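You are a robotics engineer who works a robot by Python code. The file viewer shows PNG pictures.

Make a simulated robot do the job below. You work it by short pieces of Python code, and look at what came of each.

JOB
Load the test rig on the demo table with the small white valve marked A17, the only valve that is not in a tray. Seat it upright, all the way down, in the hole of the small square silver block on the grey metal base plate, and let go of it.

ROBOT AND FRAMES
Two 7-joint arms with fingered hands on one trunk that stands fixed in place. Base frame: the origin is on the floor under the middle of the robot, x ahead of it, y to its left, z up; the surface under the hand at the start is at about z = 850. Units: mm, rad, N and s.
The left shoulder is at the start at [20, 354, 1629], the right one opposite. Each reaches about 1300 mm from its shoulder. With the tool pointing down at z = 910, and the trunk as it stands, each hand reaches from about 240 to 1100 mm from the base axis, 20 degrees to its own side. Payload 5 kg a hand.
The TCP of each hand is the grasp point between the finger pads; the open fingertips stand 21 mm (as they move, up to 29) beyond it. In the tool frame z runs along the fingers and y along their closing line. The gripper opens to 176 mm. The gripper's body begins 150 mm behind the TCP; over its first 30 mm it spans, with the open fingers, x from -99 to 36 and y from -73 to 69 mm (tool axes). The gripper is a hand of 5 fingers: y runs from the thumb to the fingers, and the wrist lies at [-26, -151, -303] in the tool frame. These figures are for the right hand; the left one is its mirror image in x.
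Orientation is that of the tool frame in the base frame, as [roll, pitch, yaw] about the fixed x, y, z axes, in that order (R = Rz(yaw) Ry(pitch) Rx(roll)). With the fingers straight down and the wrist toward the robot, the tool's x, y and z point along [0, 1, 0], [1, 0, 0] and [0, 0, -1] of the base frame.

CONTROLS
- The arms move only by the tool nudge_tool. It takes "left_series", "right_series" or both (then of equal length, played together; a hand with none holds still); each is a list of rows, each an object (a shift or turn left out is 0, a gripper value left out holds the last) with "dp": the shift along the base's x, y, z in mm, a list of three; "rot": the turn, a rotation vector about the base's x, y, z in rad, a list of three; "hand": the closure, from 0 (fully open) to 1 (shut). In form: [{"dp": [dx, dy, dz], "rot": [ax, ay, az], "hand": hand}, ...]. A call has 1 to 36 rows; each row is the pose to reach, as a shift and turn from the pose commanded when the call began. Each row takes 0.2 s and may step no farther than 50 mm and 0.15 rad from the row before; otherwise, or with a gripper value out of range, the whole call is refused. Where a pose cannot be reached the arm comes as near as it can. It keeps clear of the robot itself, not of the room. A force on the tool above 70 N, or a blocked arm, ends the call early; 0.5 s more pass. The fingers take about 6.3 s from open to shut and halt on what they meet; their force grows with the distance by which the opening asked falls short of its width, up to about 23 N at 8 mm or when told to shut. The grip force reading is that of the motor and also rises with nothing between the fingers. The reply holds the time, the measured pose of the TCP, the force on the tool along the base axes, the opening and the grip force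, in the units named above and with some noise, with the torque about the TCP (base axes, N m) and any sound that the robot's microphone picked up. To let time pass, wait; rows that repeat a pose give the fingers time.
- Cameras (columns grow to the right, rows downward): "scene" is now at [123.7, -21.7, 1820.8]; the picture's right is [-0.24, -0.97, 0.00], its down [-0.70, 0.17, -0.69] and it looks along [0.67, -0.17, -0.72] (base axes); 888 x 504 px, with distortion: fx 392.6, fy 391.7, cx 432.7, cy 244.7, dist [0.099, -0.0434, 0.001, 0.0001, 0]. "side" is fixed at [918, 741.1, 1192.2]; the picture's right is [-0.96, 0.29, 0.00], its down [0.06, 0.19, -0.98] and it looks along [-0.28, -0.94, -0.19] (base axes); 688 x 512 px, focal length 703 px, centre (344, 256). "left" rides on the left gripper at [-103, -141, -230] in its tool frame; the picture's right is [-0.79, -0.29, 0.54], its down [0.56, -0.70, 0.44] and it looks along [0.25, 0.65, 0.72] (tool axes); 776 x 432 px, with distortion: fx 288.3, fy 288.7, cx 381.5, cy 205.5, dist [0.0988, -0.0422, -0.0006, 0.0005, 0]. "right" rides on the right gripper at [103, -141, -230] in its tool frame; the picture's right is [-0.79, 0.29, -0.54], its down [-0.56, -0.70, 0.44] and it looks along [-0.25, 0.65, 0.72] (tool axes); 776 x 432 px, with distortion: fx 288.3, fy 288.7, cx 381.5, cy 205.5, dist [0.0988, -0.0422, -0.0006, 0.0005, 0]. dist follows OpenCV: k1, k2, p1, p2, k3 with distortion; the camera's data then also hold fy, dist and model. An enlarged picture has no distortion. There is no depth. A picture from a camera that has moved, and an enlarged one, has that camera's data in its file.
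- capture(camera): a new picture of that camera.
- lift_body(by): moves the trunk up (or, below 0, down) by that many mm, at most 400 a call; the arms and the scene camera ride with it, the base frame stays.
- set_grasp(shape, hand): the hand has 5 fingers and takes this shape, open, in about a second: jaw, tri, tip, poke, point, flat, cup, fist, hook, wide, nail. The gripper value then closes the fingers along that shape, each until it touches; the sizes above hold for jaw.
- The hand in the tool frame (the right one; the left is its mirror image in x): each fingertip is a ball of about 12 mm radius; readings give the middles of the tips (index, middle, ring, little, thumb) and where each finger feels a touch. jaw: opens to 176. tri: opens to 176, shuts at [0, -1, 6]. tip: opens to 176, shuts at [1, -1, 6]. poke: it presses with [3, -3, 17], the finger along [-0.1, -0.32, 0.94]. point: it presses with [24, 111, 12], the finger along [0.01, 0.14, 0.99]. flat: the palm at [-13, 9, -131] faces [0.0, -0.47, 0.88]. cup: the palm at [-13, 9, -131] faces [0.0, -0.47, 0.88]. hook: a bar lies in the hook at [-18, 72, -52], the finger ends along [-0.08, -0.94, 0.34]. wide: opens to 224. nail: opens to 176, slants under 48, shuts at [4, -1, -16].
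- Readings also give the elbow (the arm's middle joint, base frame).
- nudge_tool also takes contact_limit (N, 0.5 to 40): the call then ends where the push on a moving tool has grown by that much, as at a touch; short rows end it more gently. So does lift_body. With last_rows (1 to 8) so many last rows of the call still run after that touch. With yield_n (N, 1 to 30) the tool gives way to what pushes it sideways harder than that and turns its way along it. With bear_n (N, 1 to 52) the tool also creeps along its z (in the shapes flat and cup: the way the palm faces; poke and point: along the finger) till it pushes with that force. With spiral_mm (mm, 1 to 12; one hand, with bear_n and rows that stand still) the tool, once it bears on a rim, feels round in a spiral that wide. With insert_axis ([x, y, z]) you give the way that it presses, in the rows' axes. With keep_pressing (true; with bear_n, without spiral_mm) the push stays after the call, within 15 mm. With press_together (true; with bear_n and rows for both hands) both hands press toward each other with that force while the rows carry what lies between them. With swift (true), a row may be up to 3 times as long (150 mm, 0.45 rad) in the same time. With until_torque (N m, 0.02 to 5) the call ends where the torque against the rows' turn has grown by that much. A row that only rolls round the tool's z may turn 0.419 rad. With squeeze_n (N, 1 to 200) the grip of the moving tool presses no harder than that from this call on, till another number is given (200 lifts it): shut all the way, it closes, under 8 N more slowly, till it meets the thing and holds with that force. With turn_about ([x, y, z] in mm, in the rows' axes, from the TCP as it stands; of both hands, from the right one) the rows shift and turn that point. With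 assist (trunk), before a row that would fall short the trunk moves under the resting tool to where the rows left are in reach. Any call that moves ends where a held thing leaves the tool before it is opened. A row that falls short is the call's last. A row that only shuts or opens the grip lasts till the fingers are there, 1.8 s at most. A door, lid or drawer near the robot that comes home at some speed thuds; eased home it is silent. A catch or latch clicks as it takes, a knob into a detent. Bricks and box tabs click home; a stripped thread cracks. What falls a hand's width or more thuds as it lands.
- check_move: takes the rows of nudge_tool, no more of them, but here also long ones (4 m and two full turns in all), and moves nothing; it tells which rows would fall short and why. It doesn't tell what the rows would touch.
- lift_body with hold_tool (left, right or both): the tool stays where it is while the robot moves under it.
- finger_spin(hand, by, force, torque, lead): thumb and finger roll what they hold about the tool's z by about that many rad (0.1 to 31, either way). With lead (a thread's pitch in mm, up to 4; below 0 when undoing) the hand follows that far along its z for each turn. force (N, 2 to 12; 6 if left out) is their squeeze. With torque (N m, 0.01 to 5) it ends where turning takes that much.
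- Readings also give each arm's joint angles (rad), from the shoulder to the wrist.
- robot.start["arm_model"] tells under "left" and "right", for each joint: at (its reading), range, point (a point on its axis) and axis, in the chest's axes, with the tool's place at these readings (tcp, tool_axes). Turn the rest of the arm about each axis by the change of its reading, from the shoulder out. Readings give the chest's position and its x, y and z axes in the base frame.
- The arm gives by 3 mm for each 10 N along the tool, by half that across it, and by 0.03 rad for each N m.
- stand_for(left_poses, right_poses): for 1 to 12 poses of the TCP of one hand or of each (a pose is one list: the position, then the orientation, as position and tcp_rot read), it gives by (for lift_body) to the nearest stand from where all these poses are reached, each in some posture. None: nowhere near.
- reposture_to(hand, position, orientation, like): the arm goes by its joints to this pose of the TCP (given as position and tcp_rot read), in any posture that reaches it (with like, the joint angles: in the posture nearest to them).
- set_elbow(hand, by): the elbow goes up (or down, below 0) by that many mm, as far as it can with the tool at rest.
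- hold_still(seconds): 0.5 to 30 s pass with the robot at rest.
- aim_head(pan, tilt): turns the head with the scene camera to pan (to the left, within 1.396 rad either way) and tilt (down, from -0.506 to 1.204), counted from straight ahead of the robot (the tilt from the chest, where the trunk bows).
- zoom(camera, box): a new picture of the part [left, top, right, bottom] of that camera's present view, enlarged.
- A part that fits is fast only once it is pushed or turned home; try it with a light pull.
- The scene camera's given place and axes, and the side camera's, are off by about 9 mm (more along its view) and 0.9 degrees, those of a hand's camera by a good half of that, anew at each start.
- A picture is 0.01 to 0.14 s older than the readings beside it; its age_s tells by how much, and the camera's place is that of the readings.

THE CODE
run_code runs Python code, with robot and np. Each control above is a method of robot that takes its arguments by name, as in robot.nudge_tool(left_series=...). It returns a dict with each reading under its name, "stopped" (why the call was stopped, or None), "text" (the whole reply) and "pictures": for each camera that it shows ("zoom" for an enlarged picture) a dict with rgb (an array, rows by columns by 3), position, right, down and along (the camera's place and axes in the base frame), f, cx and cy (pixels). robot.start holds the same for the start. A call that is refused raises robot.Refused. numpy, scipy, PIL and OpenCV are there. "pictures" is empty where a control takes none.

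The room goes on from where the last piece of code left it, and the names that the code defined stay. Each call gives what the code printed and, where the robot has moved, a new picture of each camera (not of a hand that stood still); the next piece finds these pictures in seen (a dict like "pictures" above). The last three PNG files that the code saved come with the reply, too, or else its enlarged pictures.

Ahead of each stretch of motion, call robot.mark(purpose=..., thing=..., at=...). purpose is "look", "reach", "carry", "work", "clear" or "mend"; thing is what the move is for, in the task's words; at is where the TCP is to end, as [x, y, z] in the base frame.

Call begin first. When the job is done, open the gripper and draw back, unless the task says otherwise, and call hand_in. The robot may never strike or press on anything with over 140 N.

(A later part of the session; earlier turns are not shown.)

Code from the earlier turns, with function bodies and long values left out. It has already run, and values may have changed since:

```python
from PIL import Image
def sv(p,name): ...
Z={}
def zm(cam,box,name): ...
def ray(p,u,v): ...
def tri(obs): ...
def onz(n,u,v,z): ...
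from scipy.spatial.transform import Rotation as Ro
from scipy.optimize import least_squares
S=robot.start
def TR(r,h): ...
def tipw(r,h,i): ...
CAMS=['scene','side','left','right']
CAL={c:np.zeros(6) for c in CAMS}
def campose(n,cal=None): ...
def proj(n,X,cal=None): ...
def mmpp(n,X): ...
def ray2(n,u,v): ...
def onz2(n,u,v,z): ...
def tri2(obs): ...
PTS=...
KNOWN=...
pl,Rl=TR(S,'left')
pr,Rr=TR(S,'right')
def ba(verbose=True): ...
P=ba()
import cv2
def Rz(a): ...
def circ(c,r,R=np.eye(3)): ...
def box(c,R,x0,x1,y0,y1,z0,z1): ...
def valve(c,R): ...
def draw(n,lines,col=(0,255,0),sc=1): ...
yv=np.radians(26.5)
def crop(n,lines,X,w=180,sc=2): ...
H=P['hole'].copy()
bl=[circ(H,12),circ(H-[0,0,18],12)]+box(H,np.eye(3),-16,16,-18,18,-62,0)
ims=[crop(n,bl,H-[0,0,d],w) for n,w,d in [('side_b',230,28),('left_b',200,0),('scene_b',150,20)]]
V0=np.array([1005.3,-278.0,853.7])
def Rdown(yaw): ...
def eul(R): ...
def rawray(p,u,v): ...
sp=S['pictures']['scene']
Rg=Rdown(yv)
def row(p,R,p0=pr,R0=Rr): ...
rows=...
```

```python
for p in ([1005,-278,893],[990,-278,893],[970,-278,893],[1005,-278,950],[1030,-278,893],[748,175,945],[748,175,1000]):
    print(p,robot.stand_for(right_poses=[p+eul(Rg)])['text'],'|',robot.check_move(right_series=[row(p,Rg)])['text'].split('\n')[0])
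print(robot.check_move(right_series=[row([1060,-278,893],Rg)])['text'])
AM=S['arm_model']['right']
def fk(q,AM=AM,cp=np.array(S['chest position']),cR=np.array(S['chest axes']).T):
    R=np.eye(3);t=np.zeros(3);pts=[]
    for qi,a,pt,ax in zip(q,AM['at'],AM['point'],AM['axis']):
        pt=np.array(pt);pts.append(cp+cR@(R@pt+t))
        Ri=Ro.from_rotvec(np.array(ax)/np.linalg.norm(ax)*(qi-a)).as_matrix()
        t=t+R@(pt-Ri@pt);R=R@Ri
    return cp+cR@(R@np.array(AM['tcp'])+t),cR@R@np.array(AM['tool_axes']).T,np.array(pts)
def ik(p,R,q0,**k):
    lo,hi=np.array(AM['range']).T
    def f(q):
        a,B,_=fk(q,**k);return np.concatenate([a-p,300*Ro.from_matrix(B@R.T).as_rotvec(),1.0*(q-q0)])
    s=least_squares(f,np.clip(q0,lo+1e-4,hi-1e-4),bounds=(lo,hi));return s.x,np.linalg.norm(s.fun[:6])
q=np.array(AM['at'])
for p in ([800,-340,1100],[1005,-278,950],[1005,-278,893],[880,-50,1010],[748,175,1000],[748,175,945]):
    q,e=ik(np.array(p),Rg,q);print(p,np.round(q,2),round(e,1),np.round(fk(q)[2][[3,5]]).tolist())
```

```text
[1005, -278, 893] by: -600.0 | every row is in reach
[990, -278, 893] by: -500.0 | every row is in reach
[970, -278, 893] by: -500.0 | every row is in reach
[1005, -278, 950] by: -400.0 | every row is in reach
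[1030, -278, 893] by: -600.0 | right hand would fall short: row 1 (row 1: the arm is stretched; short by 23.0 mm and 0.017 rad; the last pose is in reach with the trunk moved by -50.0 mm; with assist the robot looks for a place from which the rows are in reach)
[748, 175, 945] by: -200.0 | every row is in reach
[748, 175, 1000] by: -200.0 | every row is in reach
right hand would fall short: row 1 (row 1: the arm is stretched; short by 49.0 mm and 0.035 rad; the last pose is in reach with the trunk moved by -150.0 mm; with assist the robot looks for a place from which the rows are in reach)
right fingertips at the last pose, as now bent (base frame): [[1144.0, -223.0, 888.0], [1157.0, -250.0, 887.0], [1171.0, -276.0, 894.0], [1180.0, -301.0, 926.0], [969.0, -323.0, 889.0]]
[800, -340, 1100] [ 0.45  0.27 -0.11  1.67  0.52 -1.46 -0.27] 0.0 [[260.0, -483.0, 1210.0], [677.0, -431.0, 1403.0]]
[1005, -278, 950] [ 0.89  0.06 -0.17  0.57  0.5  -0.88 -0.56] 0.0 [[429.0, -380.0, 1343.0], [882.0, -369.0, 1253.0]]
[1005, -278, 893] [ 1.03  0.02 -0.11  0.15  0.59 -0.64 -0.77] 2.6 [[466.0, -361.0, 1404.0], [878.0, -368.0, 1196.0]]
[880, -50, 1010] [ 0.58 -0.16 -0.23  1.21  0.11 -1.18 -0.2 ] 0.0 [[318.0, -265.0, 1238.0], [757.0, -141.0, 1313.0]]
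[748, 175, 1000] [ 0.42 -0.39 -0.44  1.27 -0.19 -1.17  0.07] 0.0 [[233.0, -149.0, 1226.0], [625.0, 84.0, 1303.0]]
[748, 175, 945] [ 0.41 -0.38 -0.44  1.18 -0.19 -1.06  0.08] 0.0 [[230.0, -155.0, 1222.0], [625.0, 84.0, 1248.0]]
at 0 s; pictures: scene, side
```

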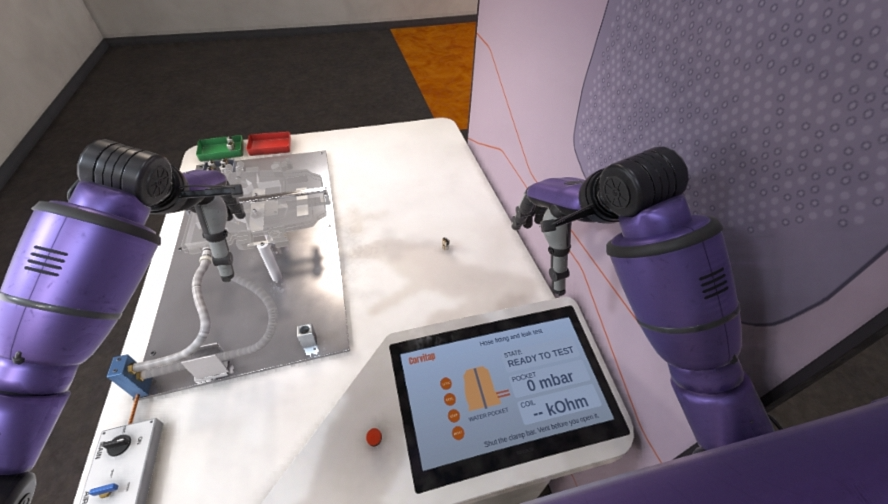

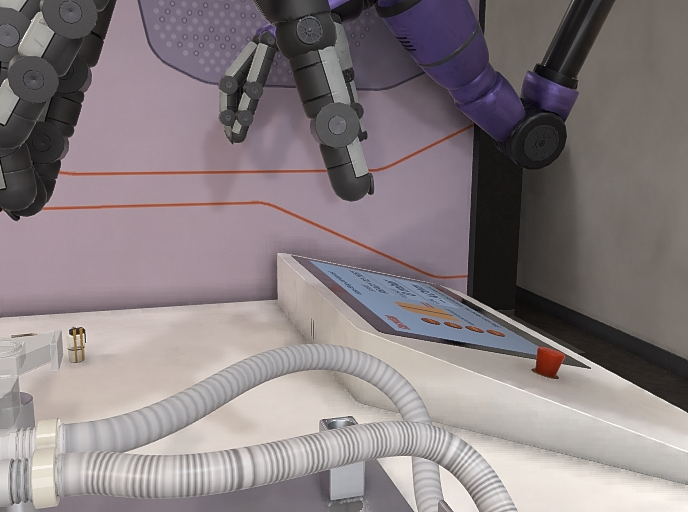

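```python
zm('left',[340,230,700,432],'left_h')
zm('scene',[190,250,350,390],'scene_h')
```

```text
left_h {'position': [734.6, 182.8, 1385.6], 'right': [-0.2869, -0.7908, -0.5406], 'down': [-0.7029, 0.5572, -0.4421], 'along': [0.6509, 0.2532, -0.7158], 'f': 647.9, 'cx': 92.9, 'cy': -52.1, 'age_s': 0.055, 'rgb': (436, 776, 3)}
scene_h {'position': [123.7, -21.7, 1820.8], 'right': [-0.2408, -0.9706, 0.0035], 'down': [-0.699, 0.171, -0.6943], 'along': [0.6733, -0.1697, -0.7196], 'f': 1434.7, 'cx': 1023.1, 'cy': -18.5, 'age_s': 0.034, 'rgb': (505, 888, 3)}
at 0 s; pictures: left_h.png, scene_h.png
```

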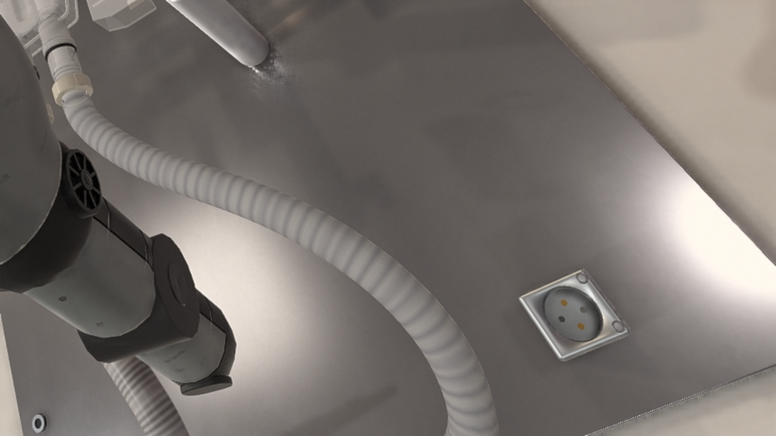

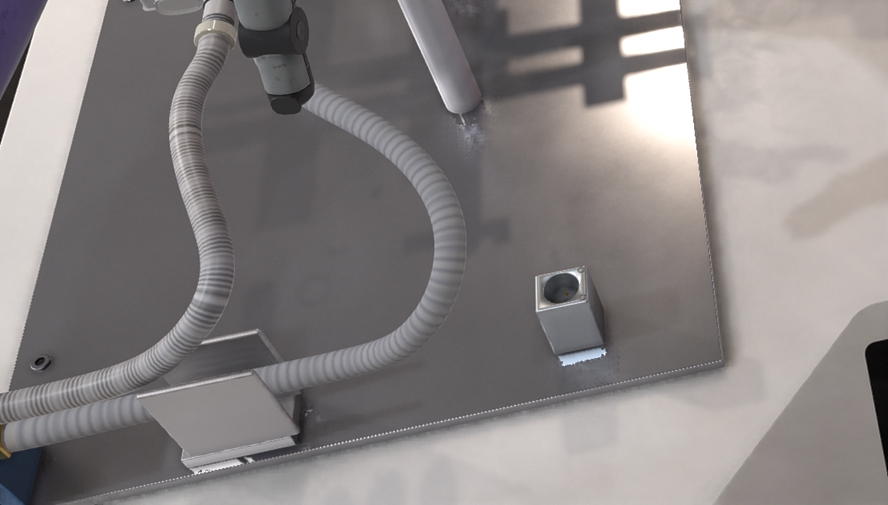

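```python
from scipy.interpolate import splprep,splev
Lh=np.array([(80,112),(115,148),(190,179),(260,202),(330,238),(390,282),(440,335),(468,390),(473,434)],float)
tck,_=splprep(Lh.T,s=0);Lc=np.array(splev(np.linspace(0,1,400),tck)).T
HOSE=[]
for u,v in [(320,101),(365,125),(410,157),(440,200),(450,245),(441,295),(418,333)]:
    zs=np.arange(865,1100,1.);X=np.array([onz2('scene_h',u,v,z) for z in zs]);uv=proj('left_h',X)
    d=np.linalg.norm(uv[:,None]-Lc[None],axis=2).min(1);i=d.argmin();HOSE.append(X[i]);print(np.round(X[i]),round(d[i],1),np.round(proj('side_0',X[i])))
print('console',tri2([('scene_h',872,304),('side_0',380,338)]))
for z in (930,960,990): print(np.round(onz2('scene_h',872,304,z)),np.round(proj('side_0',onz2('scene_h',872,304,z))))
```

```text
[ 880.  320. 1022.] 0.3 [205. 396.]
[ 852.  288. 1019.] 0.5 [243. 379.]
[ 816.  255. 1018.] 0.5 [286. 360.]
[ 747.  224. 1050.] 0.3 [362. 301.]
[ 742.  230. 1006.] 0.3 [368. 356.]
[721. 242. 981.] 0.3 [397. 388.]
[716. 266. 950.] 37.6 [414. 436.]
console (array([652.1, -33.6, 941.2]), [15.8, 15.8])
[676. -41. 930.] [348. 340.]
[657. -40. 960.] [363. 315.]
[639. -40. 990.] [379. 290.]
at 0 s; pictures: none, as the robot has not moved
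```

```python
q=np.array(AM['at']);cp=np.array(S['chest position'])-[0,0,100]
for p,y in (([654,-393,1071],0),([800,-340,1030],13),([1005,-278,950],26.5),([1005,-278,893],26.5),([880,-50,990],13),([748,175,990],0),([748,175,945],0),([748,175,1050],0)):
    q,e=ik(np.array(p),Rdown(np.radians(y)),q,cp=cp);print(p,np.round(q,2),round(e,1),np.round(fk(q,cp=cp)[2][[3,5]]).tolist())
R0=Rdown(0)
rows=[row([1005,-278,950],Rg),row([880,-50,990],Rdown(yv/2)),row([748,175,990],R0),row([748,175,945],R0),row([748,175,1030],R0)]
print(robot.check_move(right_series=rows)['text'])
Image.fromarray(draw('side_0',[np.array([HOSE[i] for i in (0,1,2,4,5)])])).save('hose.png')
```

```text
[654, -393, 1071] [ 0.23  0.3  -0.03  2.17  0.26 -1.72  0.19] 0.0 [[162.0, -499.0, 1072.0], [503.0, -419.0, 1374.0]]
[800, -340, 1030] [ 0.45  0.24 -0.13  1.75  0.35 -1.51 -0.02] 0.0 [[262.0, -470.0, 1107.0], [659.0, -399.0, 1333.0]]
[1005, -278, 950] [ 0.86  0.09 -0.18  0.84  0.46 -1.09 -0.44] 0.0 [[421.0, -395.0, 1234.0], [882.0, -369.0, 1253.0]]
[1005, -278, 893] [ 0.87  0.08 -0.18  0.71  0.48 -0.98 -0.5 ] 0.0 [[422.0, -387.0, 1234.0], [882.0, -369.0, 1196.0]]
[880, -50, 990] [ 0.61 -0.17 -0.29  1.35 -0.04 -1.33  0.12] 0.0 [[327.0, -258.0, 1146.0], [739.0, -109.0, 1293.0]]
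[748, 175, 990] [ 0.51 -0.4  -0.61  1.33 -0.41 -1.46  0.66] 0.0 [[265.0, -140.0, 1150.0], [597.0, 149.0, 1293.0]]
[748, 175, 945] [ 0.49 -0.39 -0.62  1.27 -0.41 -1.38  0.69] 0.0 [[257.0, -146.0, 1142.0], [597.0, 149.0, 1248.0]]
[748, 175, 1050] [ 0.57 -0.4  -0.63  1.38 -0.37 -1.56  0.65] 0.0 [[288.0, -139.0, 1166.0], [597.0, 149.0, 1353.0]]
every row is in reach
right fingertips at the last pose, as now bent (base frame): [[847.0, 186.0, 1025.0], [847.0, 156.0, 1024.0], [848.0, 127.0, 1031.0], [845.0, 100.0, 1063.0], [646.0, 175.0, 1026.0]]
at 0 s; pictures: scene, side, hose.png
```

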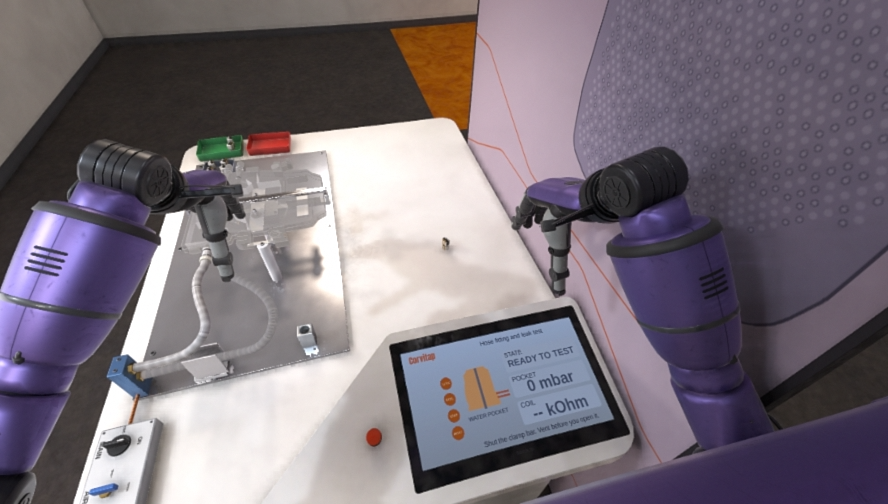

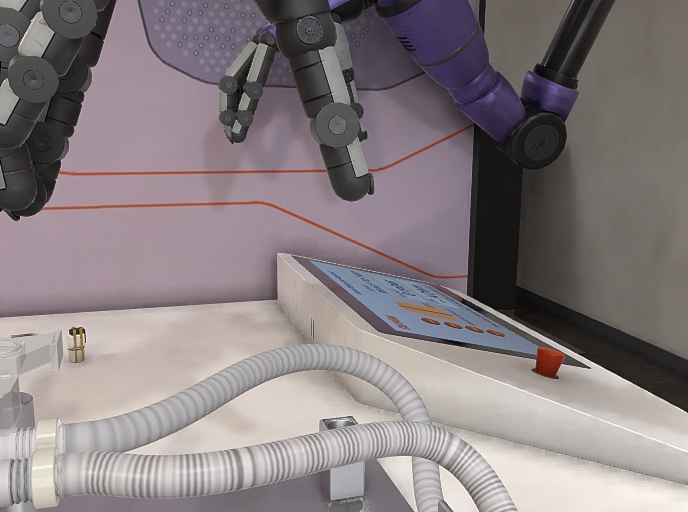

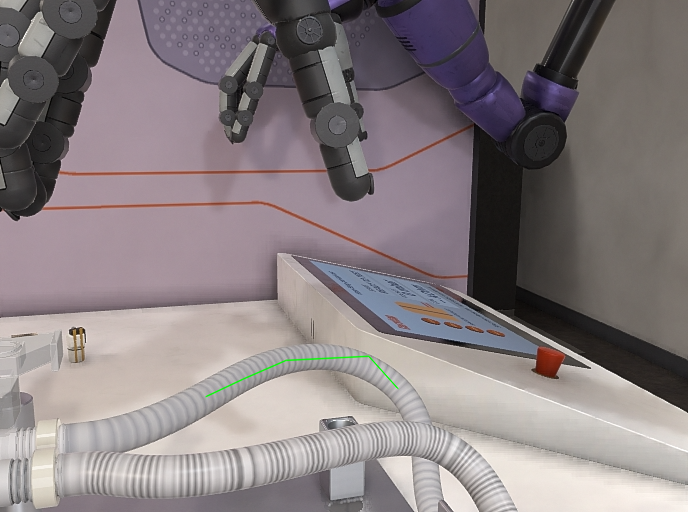

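```python
robot.mark(purpose='reach',thing='small white valve A17',at=[1005,-278,893])
r=robot.lift_body(by=-90,hold_tool='left');print(r['text'])
if not r['stopped']:
    r=robot.set_grasp(shape='tip',hand='right');print(r['text'])
```

```text
clock: 1.6
left_position: [876.9, 287.0, 1154.2]
left_tcp_rot: [3.136, 0.002, 1.573]
left_force: [0.9, 0.3, -1.4]
left_ft_torque: [-0.09, 0.13, -0.03]
left_opening: 175.7
left_finger_force: 0.1
left_shape: jaw
left_fingertips: [[-11.2, 99.7, 5.3], [19.1, 100.3, 7.3], [48.1, 101.7, 0.0], [74.6, 98.1, -32.5], [0.3, -101.1, 4.2]]
left_joint angles: [0.693, 0.333, -0.433, 1.693, 0.312, -1.573, 0.45]
left_elbow: [350.3, 499.2, 1231.5]
right_position: [655.1, -391.7, 1119.0]
right_tcp_rot: [-3.137, 0.003, 1.572]
right_force: [0.1, 0.4, -0.2]
right_ft_torque: [-0.02, 0.13, 0.05]
right_opening: 175.7
right_finger_force: 0.0
right_shape: jaw
right_fingertips: [[10.3, 100.7, 5.6], [-19.2, 100.0, 6.7], [-47.4, 101.9, -0.5], [-75.2, 98.1, -32.2], [-0.4, -101.3, 4.3]]
right_joint angles: [0.204, 0.34, -0.047, 2.225, 0.284, -1.728, 0.243]
right_elbow: [147.2, -517.9, 1126.1]
the right forearm leant on something, up to 31 N
trunk travel left (down, up): [-737.0, 64.0]
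chest position: [24.2, 0.1, 1580.4]
chest axes: [[0.9999, -0.0005, -0.0162], [0.0005, 1.0, -0.0003], [0.0162, 0.0003, 0.9999]]
head pan, tilt: [-0.243, 0.789]
stops so far: 1
stopped: the arm was blocked (no touch is felt); the commanded pose is now the measured one
at 2 s; pictures: scene, right, side
```

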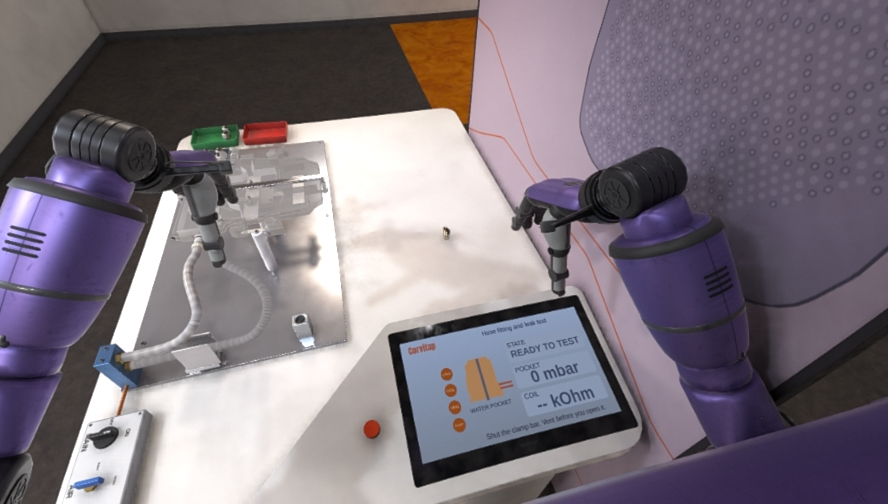

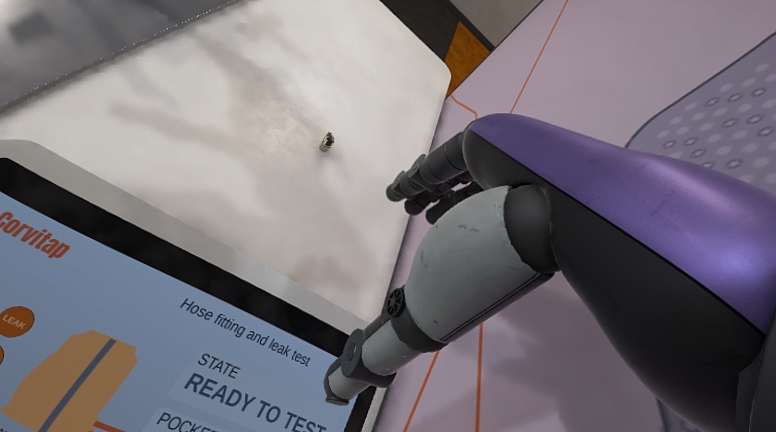

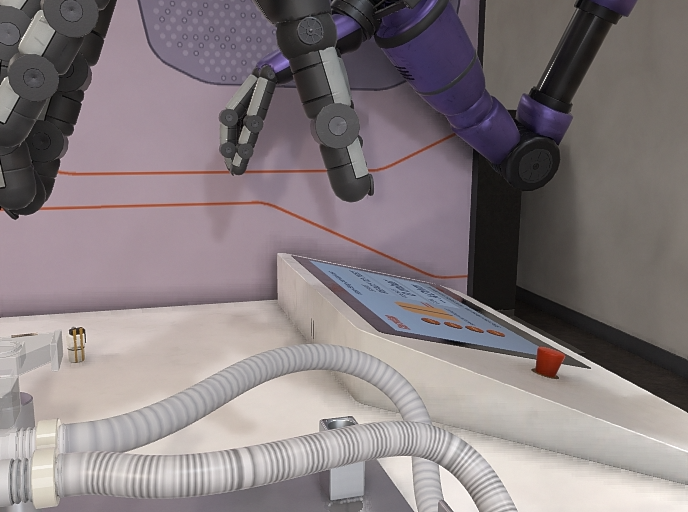

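```python
r1=r
zm('side',[420,60,640,330],'side_e')
zm('scene',[600,330,888,504],'scene_e')
im=Z['side_e']['rgb'].astype(float)/255
Image.fromarray((np.clip(im**0.5,0,1)*255).astype(np.uint8)).resize((1376,1024)).save('side_e.png')
```

```text
side_e {'position': [918.0, 741.1, 1192.2], 'right': [-0.958, 0.2867, 0.0], 'down': [0.0557, 0.1862, -0.9809], 'along': [-0.2812, -0.9398, -0.1944], 'f': 1333.8, 'cx': 35.7, 'cy': 371.7, 'age_s': 0.032, 'rgb': (512, 688, 3)}
scene_e {'position': [125.0, -21.2, 1772.2], 'right': [-0.2407, -0.9706, 0.004], 'down': [-0.6998, 0.1707, -0.6937], 'along': [0.6726, -0.1698, -0.7203], 'f': 1177.1, 'cx': -445.1, 'cy': -241.3, 'age_s': 0.035, 'rgb': (505, 888, 3)}
at 2 s; pictures: scene_e.png, side_e.png
```

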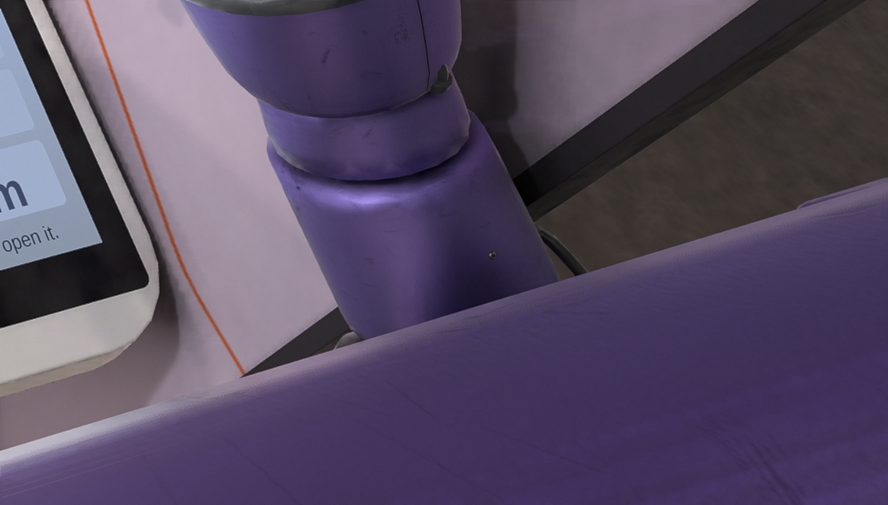

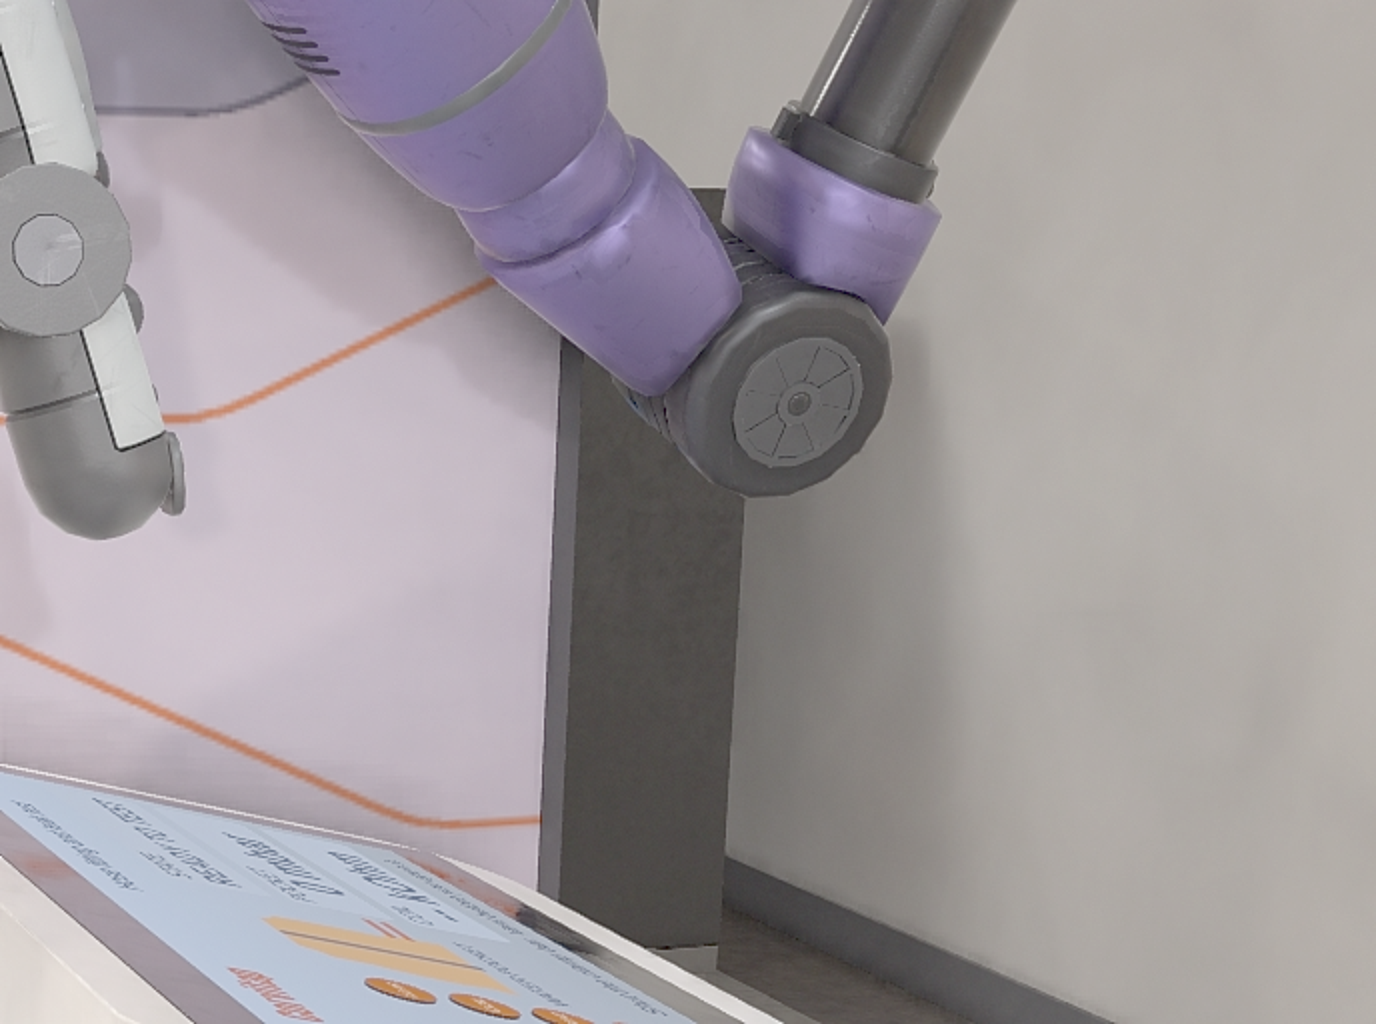

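```python
print('orange end',tri2([('scene_e',243,374),('side_e',270,410)]))
for z in (0,500,800,853,870): print('upright foot',z,np.round(onz2('side_e',358,472,z)),np.round(onz2('side_e',320,474,z)))
for y in (-560,-600,-650,-700):
    out=[]
    for u,v in [(362,94),(371,250),(290,190),(281,190)]:
        o,d=ray2('side_e',u,v);out.append(np.round(o+d*(y-o[1])/d[1]).tolist())
    print(y,out)
def chest(r): return dict(cp=np.array(r['chest position']),cR=np.array(r['chest axes']).T)
print(np.round(fk(r1['right_joint angles'],**chest(r1))[2]))
print(proj('side_e',r1['right_elbow'])*2)
E=np.array(r1['right_elbow']);ax=np.array([-0.05,-0.94,0.33])
for s in (-80,-70,-60,-50,50,60,70,80): print(s,np.round(E+s*ax),np.round(proj('side_e',E+s*ax)*2))
zm('side',[465,270,565,345],'side_f')
im=Z['side_f']['rgb'].astype(float)/255
Image.fromarray((np.clip(im**0.6,0,1)*255).astype(np.uint8)).save('side_f.png')
```

```text
orange end (array([ 262.2, -548.3,  875.9]), [0.4, 0.4])
upright foot 0 [-1405. -3154.     0.] [-1266. -3163.     0.]
upright foot 500 [ -431. -1521.   500.] [ -351. -1527.   500.]
upright foot 800 [ 153. -541.  800.] [ 199. -544.  800.]
upright foot 853 [ 256. -368.  853.] [ 296. -371.  853.]
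upright foot 870 [ 289. -313.  870.] [ 327. -315.  870.]
-560 [[164.0, -560.0, 1215.0], [142.0, -560.0, 1047.0], [244.0, -560.0, 1113.0], [254.0, -560.0, 1114.0]]
-600 [[140.0, -600.0, 1216.0], [118.0, -600.0, 1043.0], [223.0, -600.0, 1111.0], [234.0, -600.0, 1111.0]]
-650 [[111.0, -650.0, 1217.0], [88.0, -650.0, 1037.0], [197.0, -650.0, 1108.0], [209.0, -650.0, 1108.0]]
-700 [[82.0, -700.0, 1218.0], [58.0, -700.0, 1031.0], [171.0, -700.0, 1105.0], [183.0, -700.0, 1105.0]]
[[  21. -268. 1581.]
 [  21. -354. 1581.]
 [  49. -404. 1443.]
 [ 151. -519. 1127.]
 [ 276. -493. 1209.]
 [ 484. -418. 1431.]
 [ 518. -418. 1387.]]
[782.63614358 359.4093278 ]
-80 [ 151. -443. 1100.] [852. 420.]
-70 [ 151. -452. 1103.] [843. 412.]
-60 [ 150. -462. 1106.] [834. 404.]
-50 [ 150. -471. 1110.] [825. 396.]
50 [ 145. -565. 1143.] [742. 325.]
60 [ 144. -574. 1146.] [734. 318.]
70 [ 144. -584. 1149.] [727. 311.]
80 [ 143. -593. 1152.] [719. 305.]
side_f {'position': [918.0, 741.1, 1192.2], 'right': [-0.958, 0.2867, 0.0], 'down': [0.0557, 0.1862, -0.9809], 'along': [-0.2812, -0.9398, -0.1944], 'f': 4801.6, 'cx': -823.4, 'cy': -95.6, 'age_s': 0.032, 'rgb': (512, 688, 3)}
at 2 s; pictures: side_f.png
```

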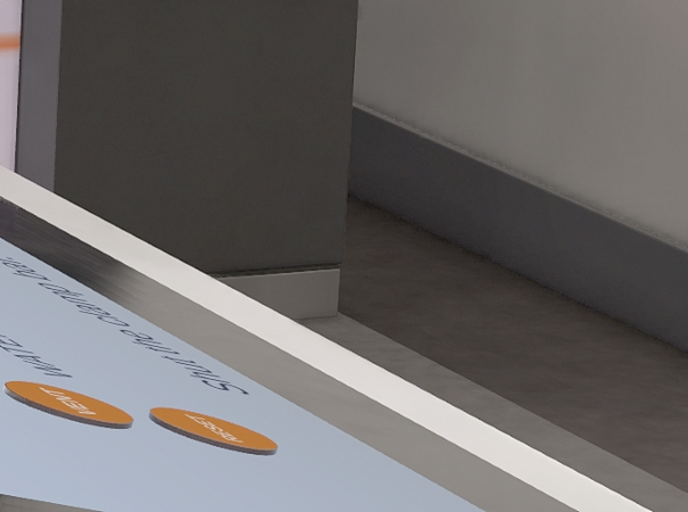

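```python
q1=np.array(r1['right_joint angles']);C1=chest(r1)
p1,R1,_=fk(q1,**C1)
def ik_el(p,R,q0,ey,**k):
    lo,hi=np.array(AM['range']).T
    def f(q):
        a,B,pts=fk(q,**k);return np.concatenate([a-p,300*Ro.from_matrix(B@R.T).as_rotvec(),[0.1*(pts[3][1]-ey)]])
    s=least_squares(f,np.clip(q0,lo+1e-4,hi-1e-4),bounds=(lo,hi));return s.x,np.linalg.norm(s.fun[:6])
q=q1
for ey in (-520,-480,-450,-420,-400,-380,-360,-340):
    q,e=ik_el(p1,R1,q,ey,**C1);print(ey,np.round(q,2),np.round(fk(q,**C1)[2][3]))
print('at valve')
q=np.array([0.87,0.08,-0.18,0.71,0.48,-0.98,-0.5])
for ey in (-460,-420,-390,-360):
    q,e=ik_el(np.array([1005,-278,893]),Rg,q,ey,**C1);print(ey,np.round(q,2),round(e,1),np.round(fk(q,**C1)[2][3]))
c=robot.check_move(right_series=[{'dp':[100,100,0]}]);print({k:v for k,v in c.items() if k!='pictures'})
zm('scene',[460,90,620,250],'scene_wl');zm('right',[420,40,580,160],'right_wl')
```

```text
-520 [ 0.2   0.34 -0.05  2.23  0.29 -1.73  0.24] [ 151. -520. 1127.]
-480 [ 0.2   0.25  0.    2.22  0.23 -1.75  0.15] [ 153. -480. 1115.]
-450 [ 0.2   0.19  0.04  2.22  0.19 -1.77  0.08] [ 155. -450. 1108.]
-420 [ 0.21  0.13  0.08  2.22  0.15 -1.78  0.02] [ 157. -420. 1104.]
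-400 [ 0.21  0.08  0.1   2.22  0.12 -1.78 -0.03] [ 160. -400. 1102.]
-380 [ 0.22  0.04  0.13  2.22  0.09 -1.79 -0.08] [ 162. -380. 1101.]
-360 [ 0.22  0.    0.15  2.22  0.06 -1.79 -0.12] [ 165. -360. 1102.]
-340 [ 0.23 -0.04  0.18  2.22  0.03 -1.79 -0.17] [ 168. -340. 1103.]
at valve
-460 [ 1.15  0.28 -1.57  0.55  1.65 -0.54 -0.3 ] 0.1 [ 468. -457. 1381.]
-420 [ 1.36  0.18 -2.5   0.55  2.86 -0.34 -0.67] 0.0 [ 499. -420. 1449.]
-390 [ 1.36  0.17 -2.5   0.55  2.86 -0.34 -0.67] 0.6 [ 499. -419. 1448.]
-360 [ 1.36  0.17 -2.5   0.54  2.86 -0.35 -0.67] 1.2 [ 499. -418. 1447.]
{'stopped': None, 'text': 'every row is in reach\nright fingertips at the last pose, as now bent (base frame): [[853.0, -281.0, 1115.0], [853.0, -311.0, 1114.0], [854.0, -340.0, 1121.0], [851.0, -367.0, 1153.0], [652.0, -292.0, 1117.0]]', 'every row is in reach': '', 'right fingertips at the last pose, as now bent (base frame)': [[853.0, -281.0, 1115.0], [853.0, -311.0, 1114.0], [854.0, -340.0, 1121.0], [851.0, -367.0, 1153.0], [652.0, -292.0, 1117.0]]}
scene_wl {'position': [125.0, -21.2, 1772.2], 'right': [-0.2407, -0.9706, 0.004], 'down': [-0.6998, 0.1707, -0.6937], 'along': [0.6726, -0.1698, -0.7203], 'f': 1252.0, 'cx': 108.0, 'cy': 487.7, 'age_s': 0.035, 'rgb': (505, 888, 3)}
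right_wl {'position': [515.0, -288.1, 1350.1], 'right': [0.288, -0.7896, 0.5418], 'down': [-0.7028, -0.5586, -0.4404], 'along': [0.6504, -0.2541, -0.7159], 'f': 1075.2, 'cx': -38.5, 'cy': 598.9, 'age_s': 0.03, 'rgb': (436, 776, 3)}
at 2 s; pictures: scene, side, scene_wl.png, right_wl.png
```

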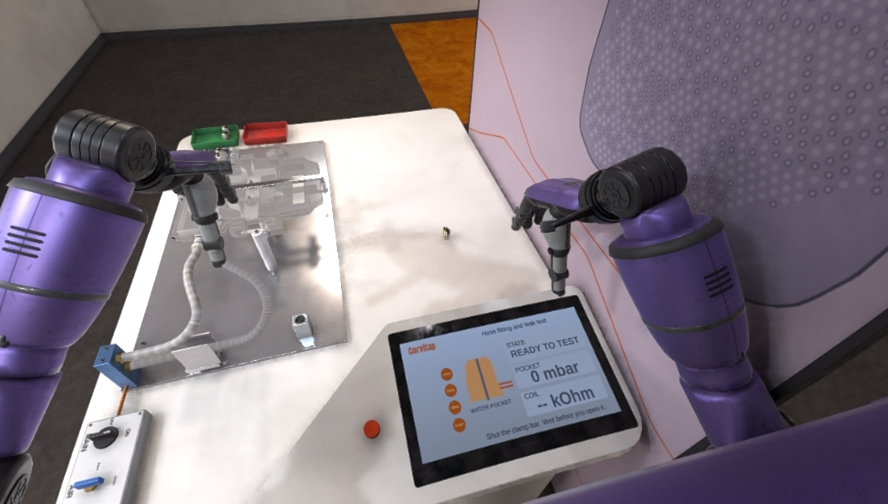

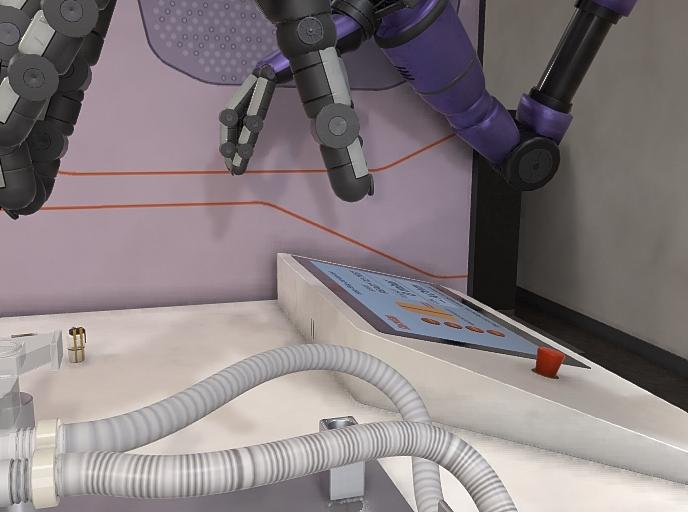

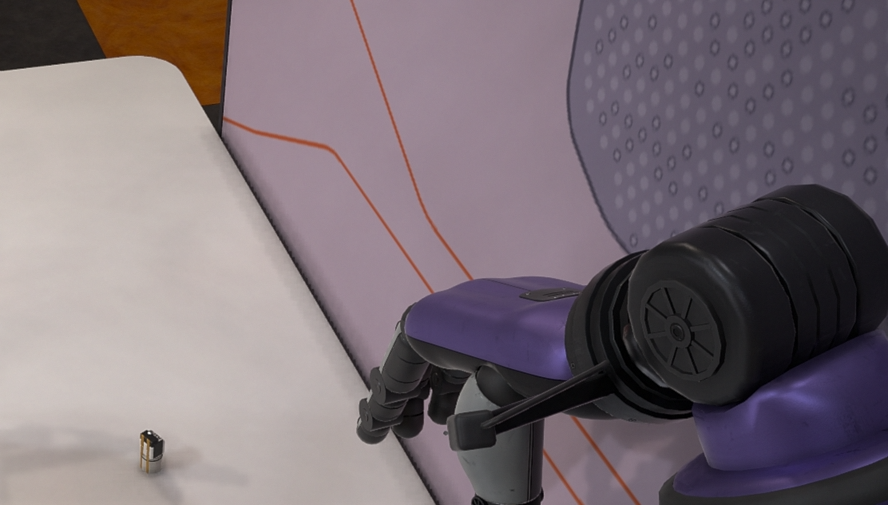

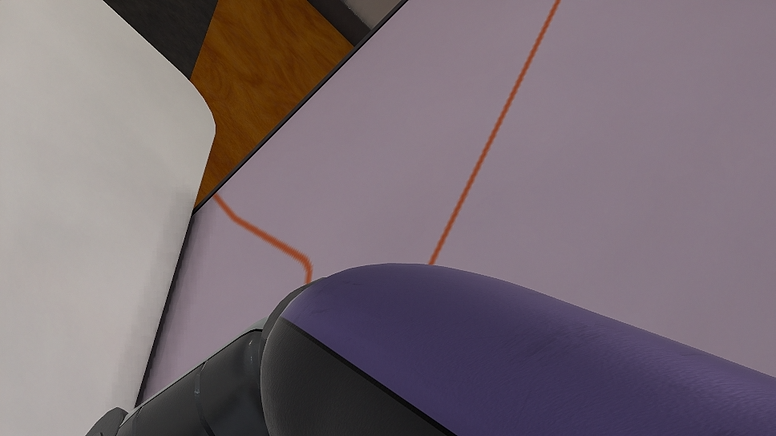

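```python
print('wall',tri2([('scene_wl',331,149),('right_wl',308,259)]),tri2([('scene_wl',224,120),('right_wl',216,196)]))
def brief(r,keys=('clock','right_position','right_tcp_rot','right_force','right_ft_torque','right_opening','right_finger_force','right_fingertips','right_joint angles','right_elbow','chest position')):
    print('\n'.join(l for l in r['text'].split('\n') if not l.startswith(('left_','chest axes','head','trunk'))));print('--',r['stopped'])
robot.mark(purpose='mend',thing='right forearm off the partition',at=[655,-392,1119])
r=robot.set_elbow(hand='right',by=-23);brief(r)
if not r['stopped']:
    robot.mark(purpose='reach',thing='small white valve A17',at=[1005,-278,893])
    r=robot.set_grasp(shape='tip',hand='right');brief(r)
```

```text
wall (array([1245.7, -543.4, 1045. ]), [0.0, 0.0]) (array([1616.8, -551.5,  875.2]), [2.7, 2.7])
clock: 2.6
right_position: [654.4, -391.7, 1119.6]
right_tcp_rot: [-3.14, -0.004, 1.571]
right_force: [-0.1, 0.0, -0.4]
right_ft_torque: [-0.09, 0.07, -0.07]
right_opening: 175.7
right_finger_force: 0.0
right_shape: jaw
right_fingertips: [[10.3, 100.7, 5.6], [-19.2, 100.0, 6.7], [-47.4, 101.9, -0.5], [-75.2, 98.1, -32.2], [-0.4, -101.3, 4.3]]
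right_joint angles: [0.206, 0.185, 0.047, 2.227, 0.194, -1.77, 0.08]
right_elbow: [155.7, -449.1, 1103.8]
chest position: [23.3, -0.2, 1577.3]
stops so far: 1
-- None
clock: 3.5
right_position: [654.8, -392.3, 1120.1]
right_tcp_rot: [-3.136, 0.002, 1.567]
right_force: [0.1, -0.7, 0.6]
right_ft_torque: [-0.06, -0.01, 0.0]
right_opening: 168.3
right_finger_force: 0.1
right_shape: tip
right_fingertips: [[-0.5, 100.2, 4.9], [-15.1, -8.1, -80.6], [-43.9, -12.8, -91.5], [-64.0, -15.6, -100.6], [-0.4, -101.3, 4.3]]
right_joint angles: [0.208, 0.187, 0.042, 2.229, 0.185, -1.773, 0.082]
right_elbow: [158.4, -446.3, 1105.7]
chest position: [22.8, -0.5, 1577.4]
stops so far: 1
-- None
at 4 s; pictures: scene, right, side
```

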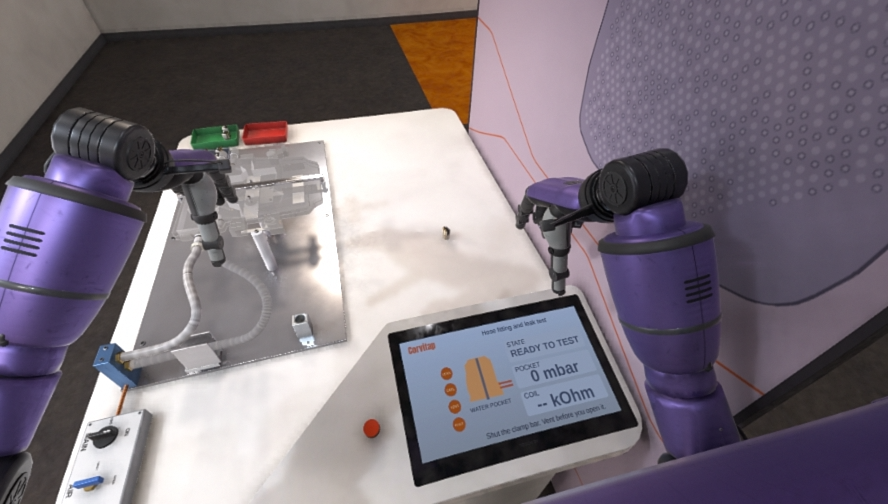

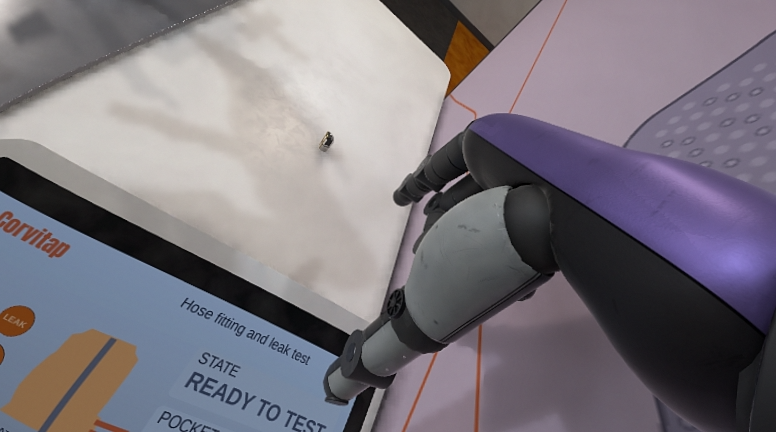

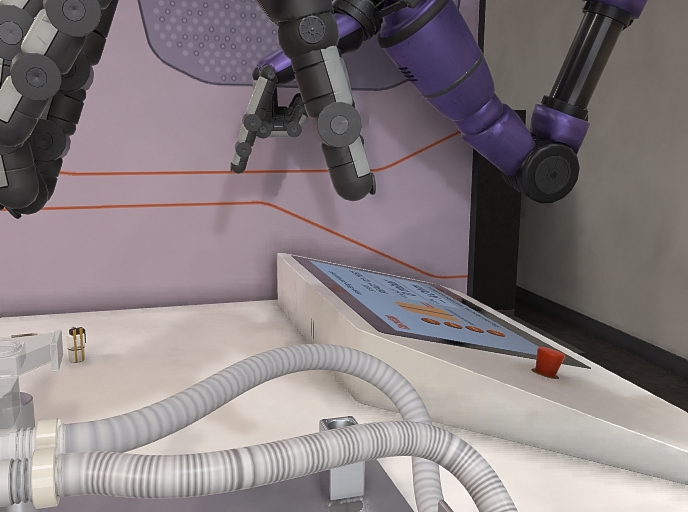

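```python
CMD={'p':np.array([654.8,-391.9,1119.5]),'R':Ro.from_euler('xyz',[-3.138,0.001,1.571]).as_matrix()}
def go(poses,**k):
    rows=[]
    for p,R,h in poses:
        w=row(p,R,CMD['p'],CMD['R'])
        if h is not None: w['hand']=float(h)
        rows.append(w)
    r=robot.nudge_tool(right_series=rows,**k)
    if r['stopped']: CMD['p'],CMD['R']=TR(r,'right')
    else: CMD['p'],CMD['R']=np.array(poses[-1][0],float),poses[-1][1]
    return r
def bez(P,t):
    P=[np.array(p,float) for p in P]
    while len(P)>1: P=[a*(1-t)+b*t for a,b in zip(P,P[1:])]
    return P[0]
def ss(t): t=np.clip(t,0,1);return t*t*(3-2*t)
def slerp(A,B,t): return Ro.from_rotvec(Ro.from_matrix(B@A.T).as_rotvec()*t).as_matrix()@A
N=22
path=[]
for i in range(1,N+1):
    t=ss(i/N)*0.7+0.3*i/N
    path.append((bez([CMD['p'],[660,-230,1100],[1000,-278,1030],[1005.3,-278,935]],t),slerp(CMD['R'],Rg,ss((t-0.25)/0.7)),min(0.73,0.73*i/(N-1))))
q=np.array(r['right_joint angles']);C=chest(r);ok=True
for p,R,h in path:
    q,e=ik(p,R,q,**C);el=fk(q,**C)[2];print(np.round(p),np.round(el[3]),np.round(el[5]));ok&=el[3][1]>-452
if ok:
    r=go(path[:7]);print(r['right_elbow'],r['stopped'])
    if not r['stopped'] and r['right_elbow'][1]>-440 and 'leant' not in r['text']:
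        r=go(path[7:])
    brief(r)
```

```text
[ 655. -383. 1118.] [ 168. -443. 1108.] [ 506. -409. 1422.]
[ 657. -372. 1117.] [ 169. -436. 1107.] [ 508. -398. 1420.]
[ 662. -358. 1114.] [ 172. -429. 1107.] [ 512. -384. 1417.]
[ 669. -344. 1111.] [ 177. -421. 1107.] [ 519. -370. 1414.]
[ 680. -329. 1106.] [ 184. -412. 1109.] [ 531. -355. 1410.]
[ 696. -315. 1101.] [ 194. -403. 1111.] [ 546. -341. 1404.]
[ 716. -303. 1094.] [ 206. -395. 1115.] [ 567. -329. 1397.]
[ 740. -293. 1086.] [ 221. -390. 1121.] [ 591. -321. 1389.]
[ 768. -284. 1077.] [ 238. -387. 1129.] [ 620. -316. 1380.]
[ 798. -278. 1067.] [ 257. -387. 1139.] [ 651. -317. 1370.]
[ 830. -274. 1056.] [ 278. -388. 1151.] [ 685. -320. 1359.]
[ 862. -272. 1043.] [ 299. -390. 1164.] [ 719. -327. 1346.]
[ 892. -271. 1031.] [ 321. -392. 1180.] [ 753. -334. 1334.]
[ 920. -272. 1018.] [ 342. -394. 1197.] [ 784. -343. 1320.]
[ 944. -273. 1004.] [ 361. -394. 1215.] [ 812. -350. 1307.]
[ 964. -274.  991.] [ 379. -393. 1232.] [ 836. -357. 1294.]
[ 980. -275.  979.] [ 394. -391. 1248.] [ 854. -362. 1281.]
[ 991. -276.  967.] [ 405. -389. 1261.] [ 867. -366. 1270.]
[ 999. -277.  956.] [ 413. -387. 1271.] [ 875. -368. 1259.]
[1003. -278.  947.] [ 418. -385. 1277.] [ 880. -369. 1250.]
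[1005. -278.  940.] [ 421. -383. 1281.] [ 882. -369. 1243.]
[1005. -278.  935.] [ 422. -382. 1282.] [ 882. -369. 1238.]
[204.0, -469.6, 1126.6] None
clock: 8.1
right_position: [714.7, -302.2, 1094.4]
right_tcp_rot: [-3.139, 0.001, 1.571]
right_force: [-1.0, 0.5, 0.1]
right_ft_torque: [-0.01, -0.04, 0.01]
right_opening: 135.5
right_finger_force: 0.2
right_shape: tip
right_fingertips: [[-0.3, 79.2, 7.5], [-15.5, -7.2, -82.2], [-43.0, -11.6, -98.0], [-63.8, -15.7, -108.4], [-0.3, -80.0, 5.8]]
right_joint angles: [0.314, 0.253, -0.234, 2.073, 0.152, -1.676, 0.325]
right_elbow: [204.0, -469.6, 1126.6]
right joints allow a turn about the tool's z of: [1.396, -3.84]
chest position: [22.9, -0.6, 1577.4]
stops so far: 1
-- None
at 8 s; pictures: scene, right, side
```

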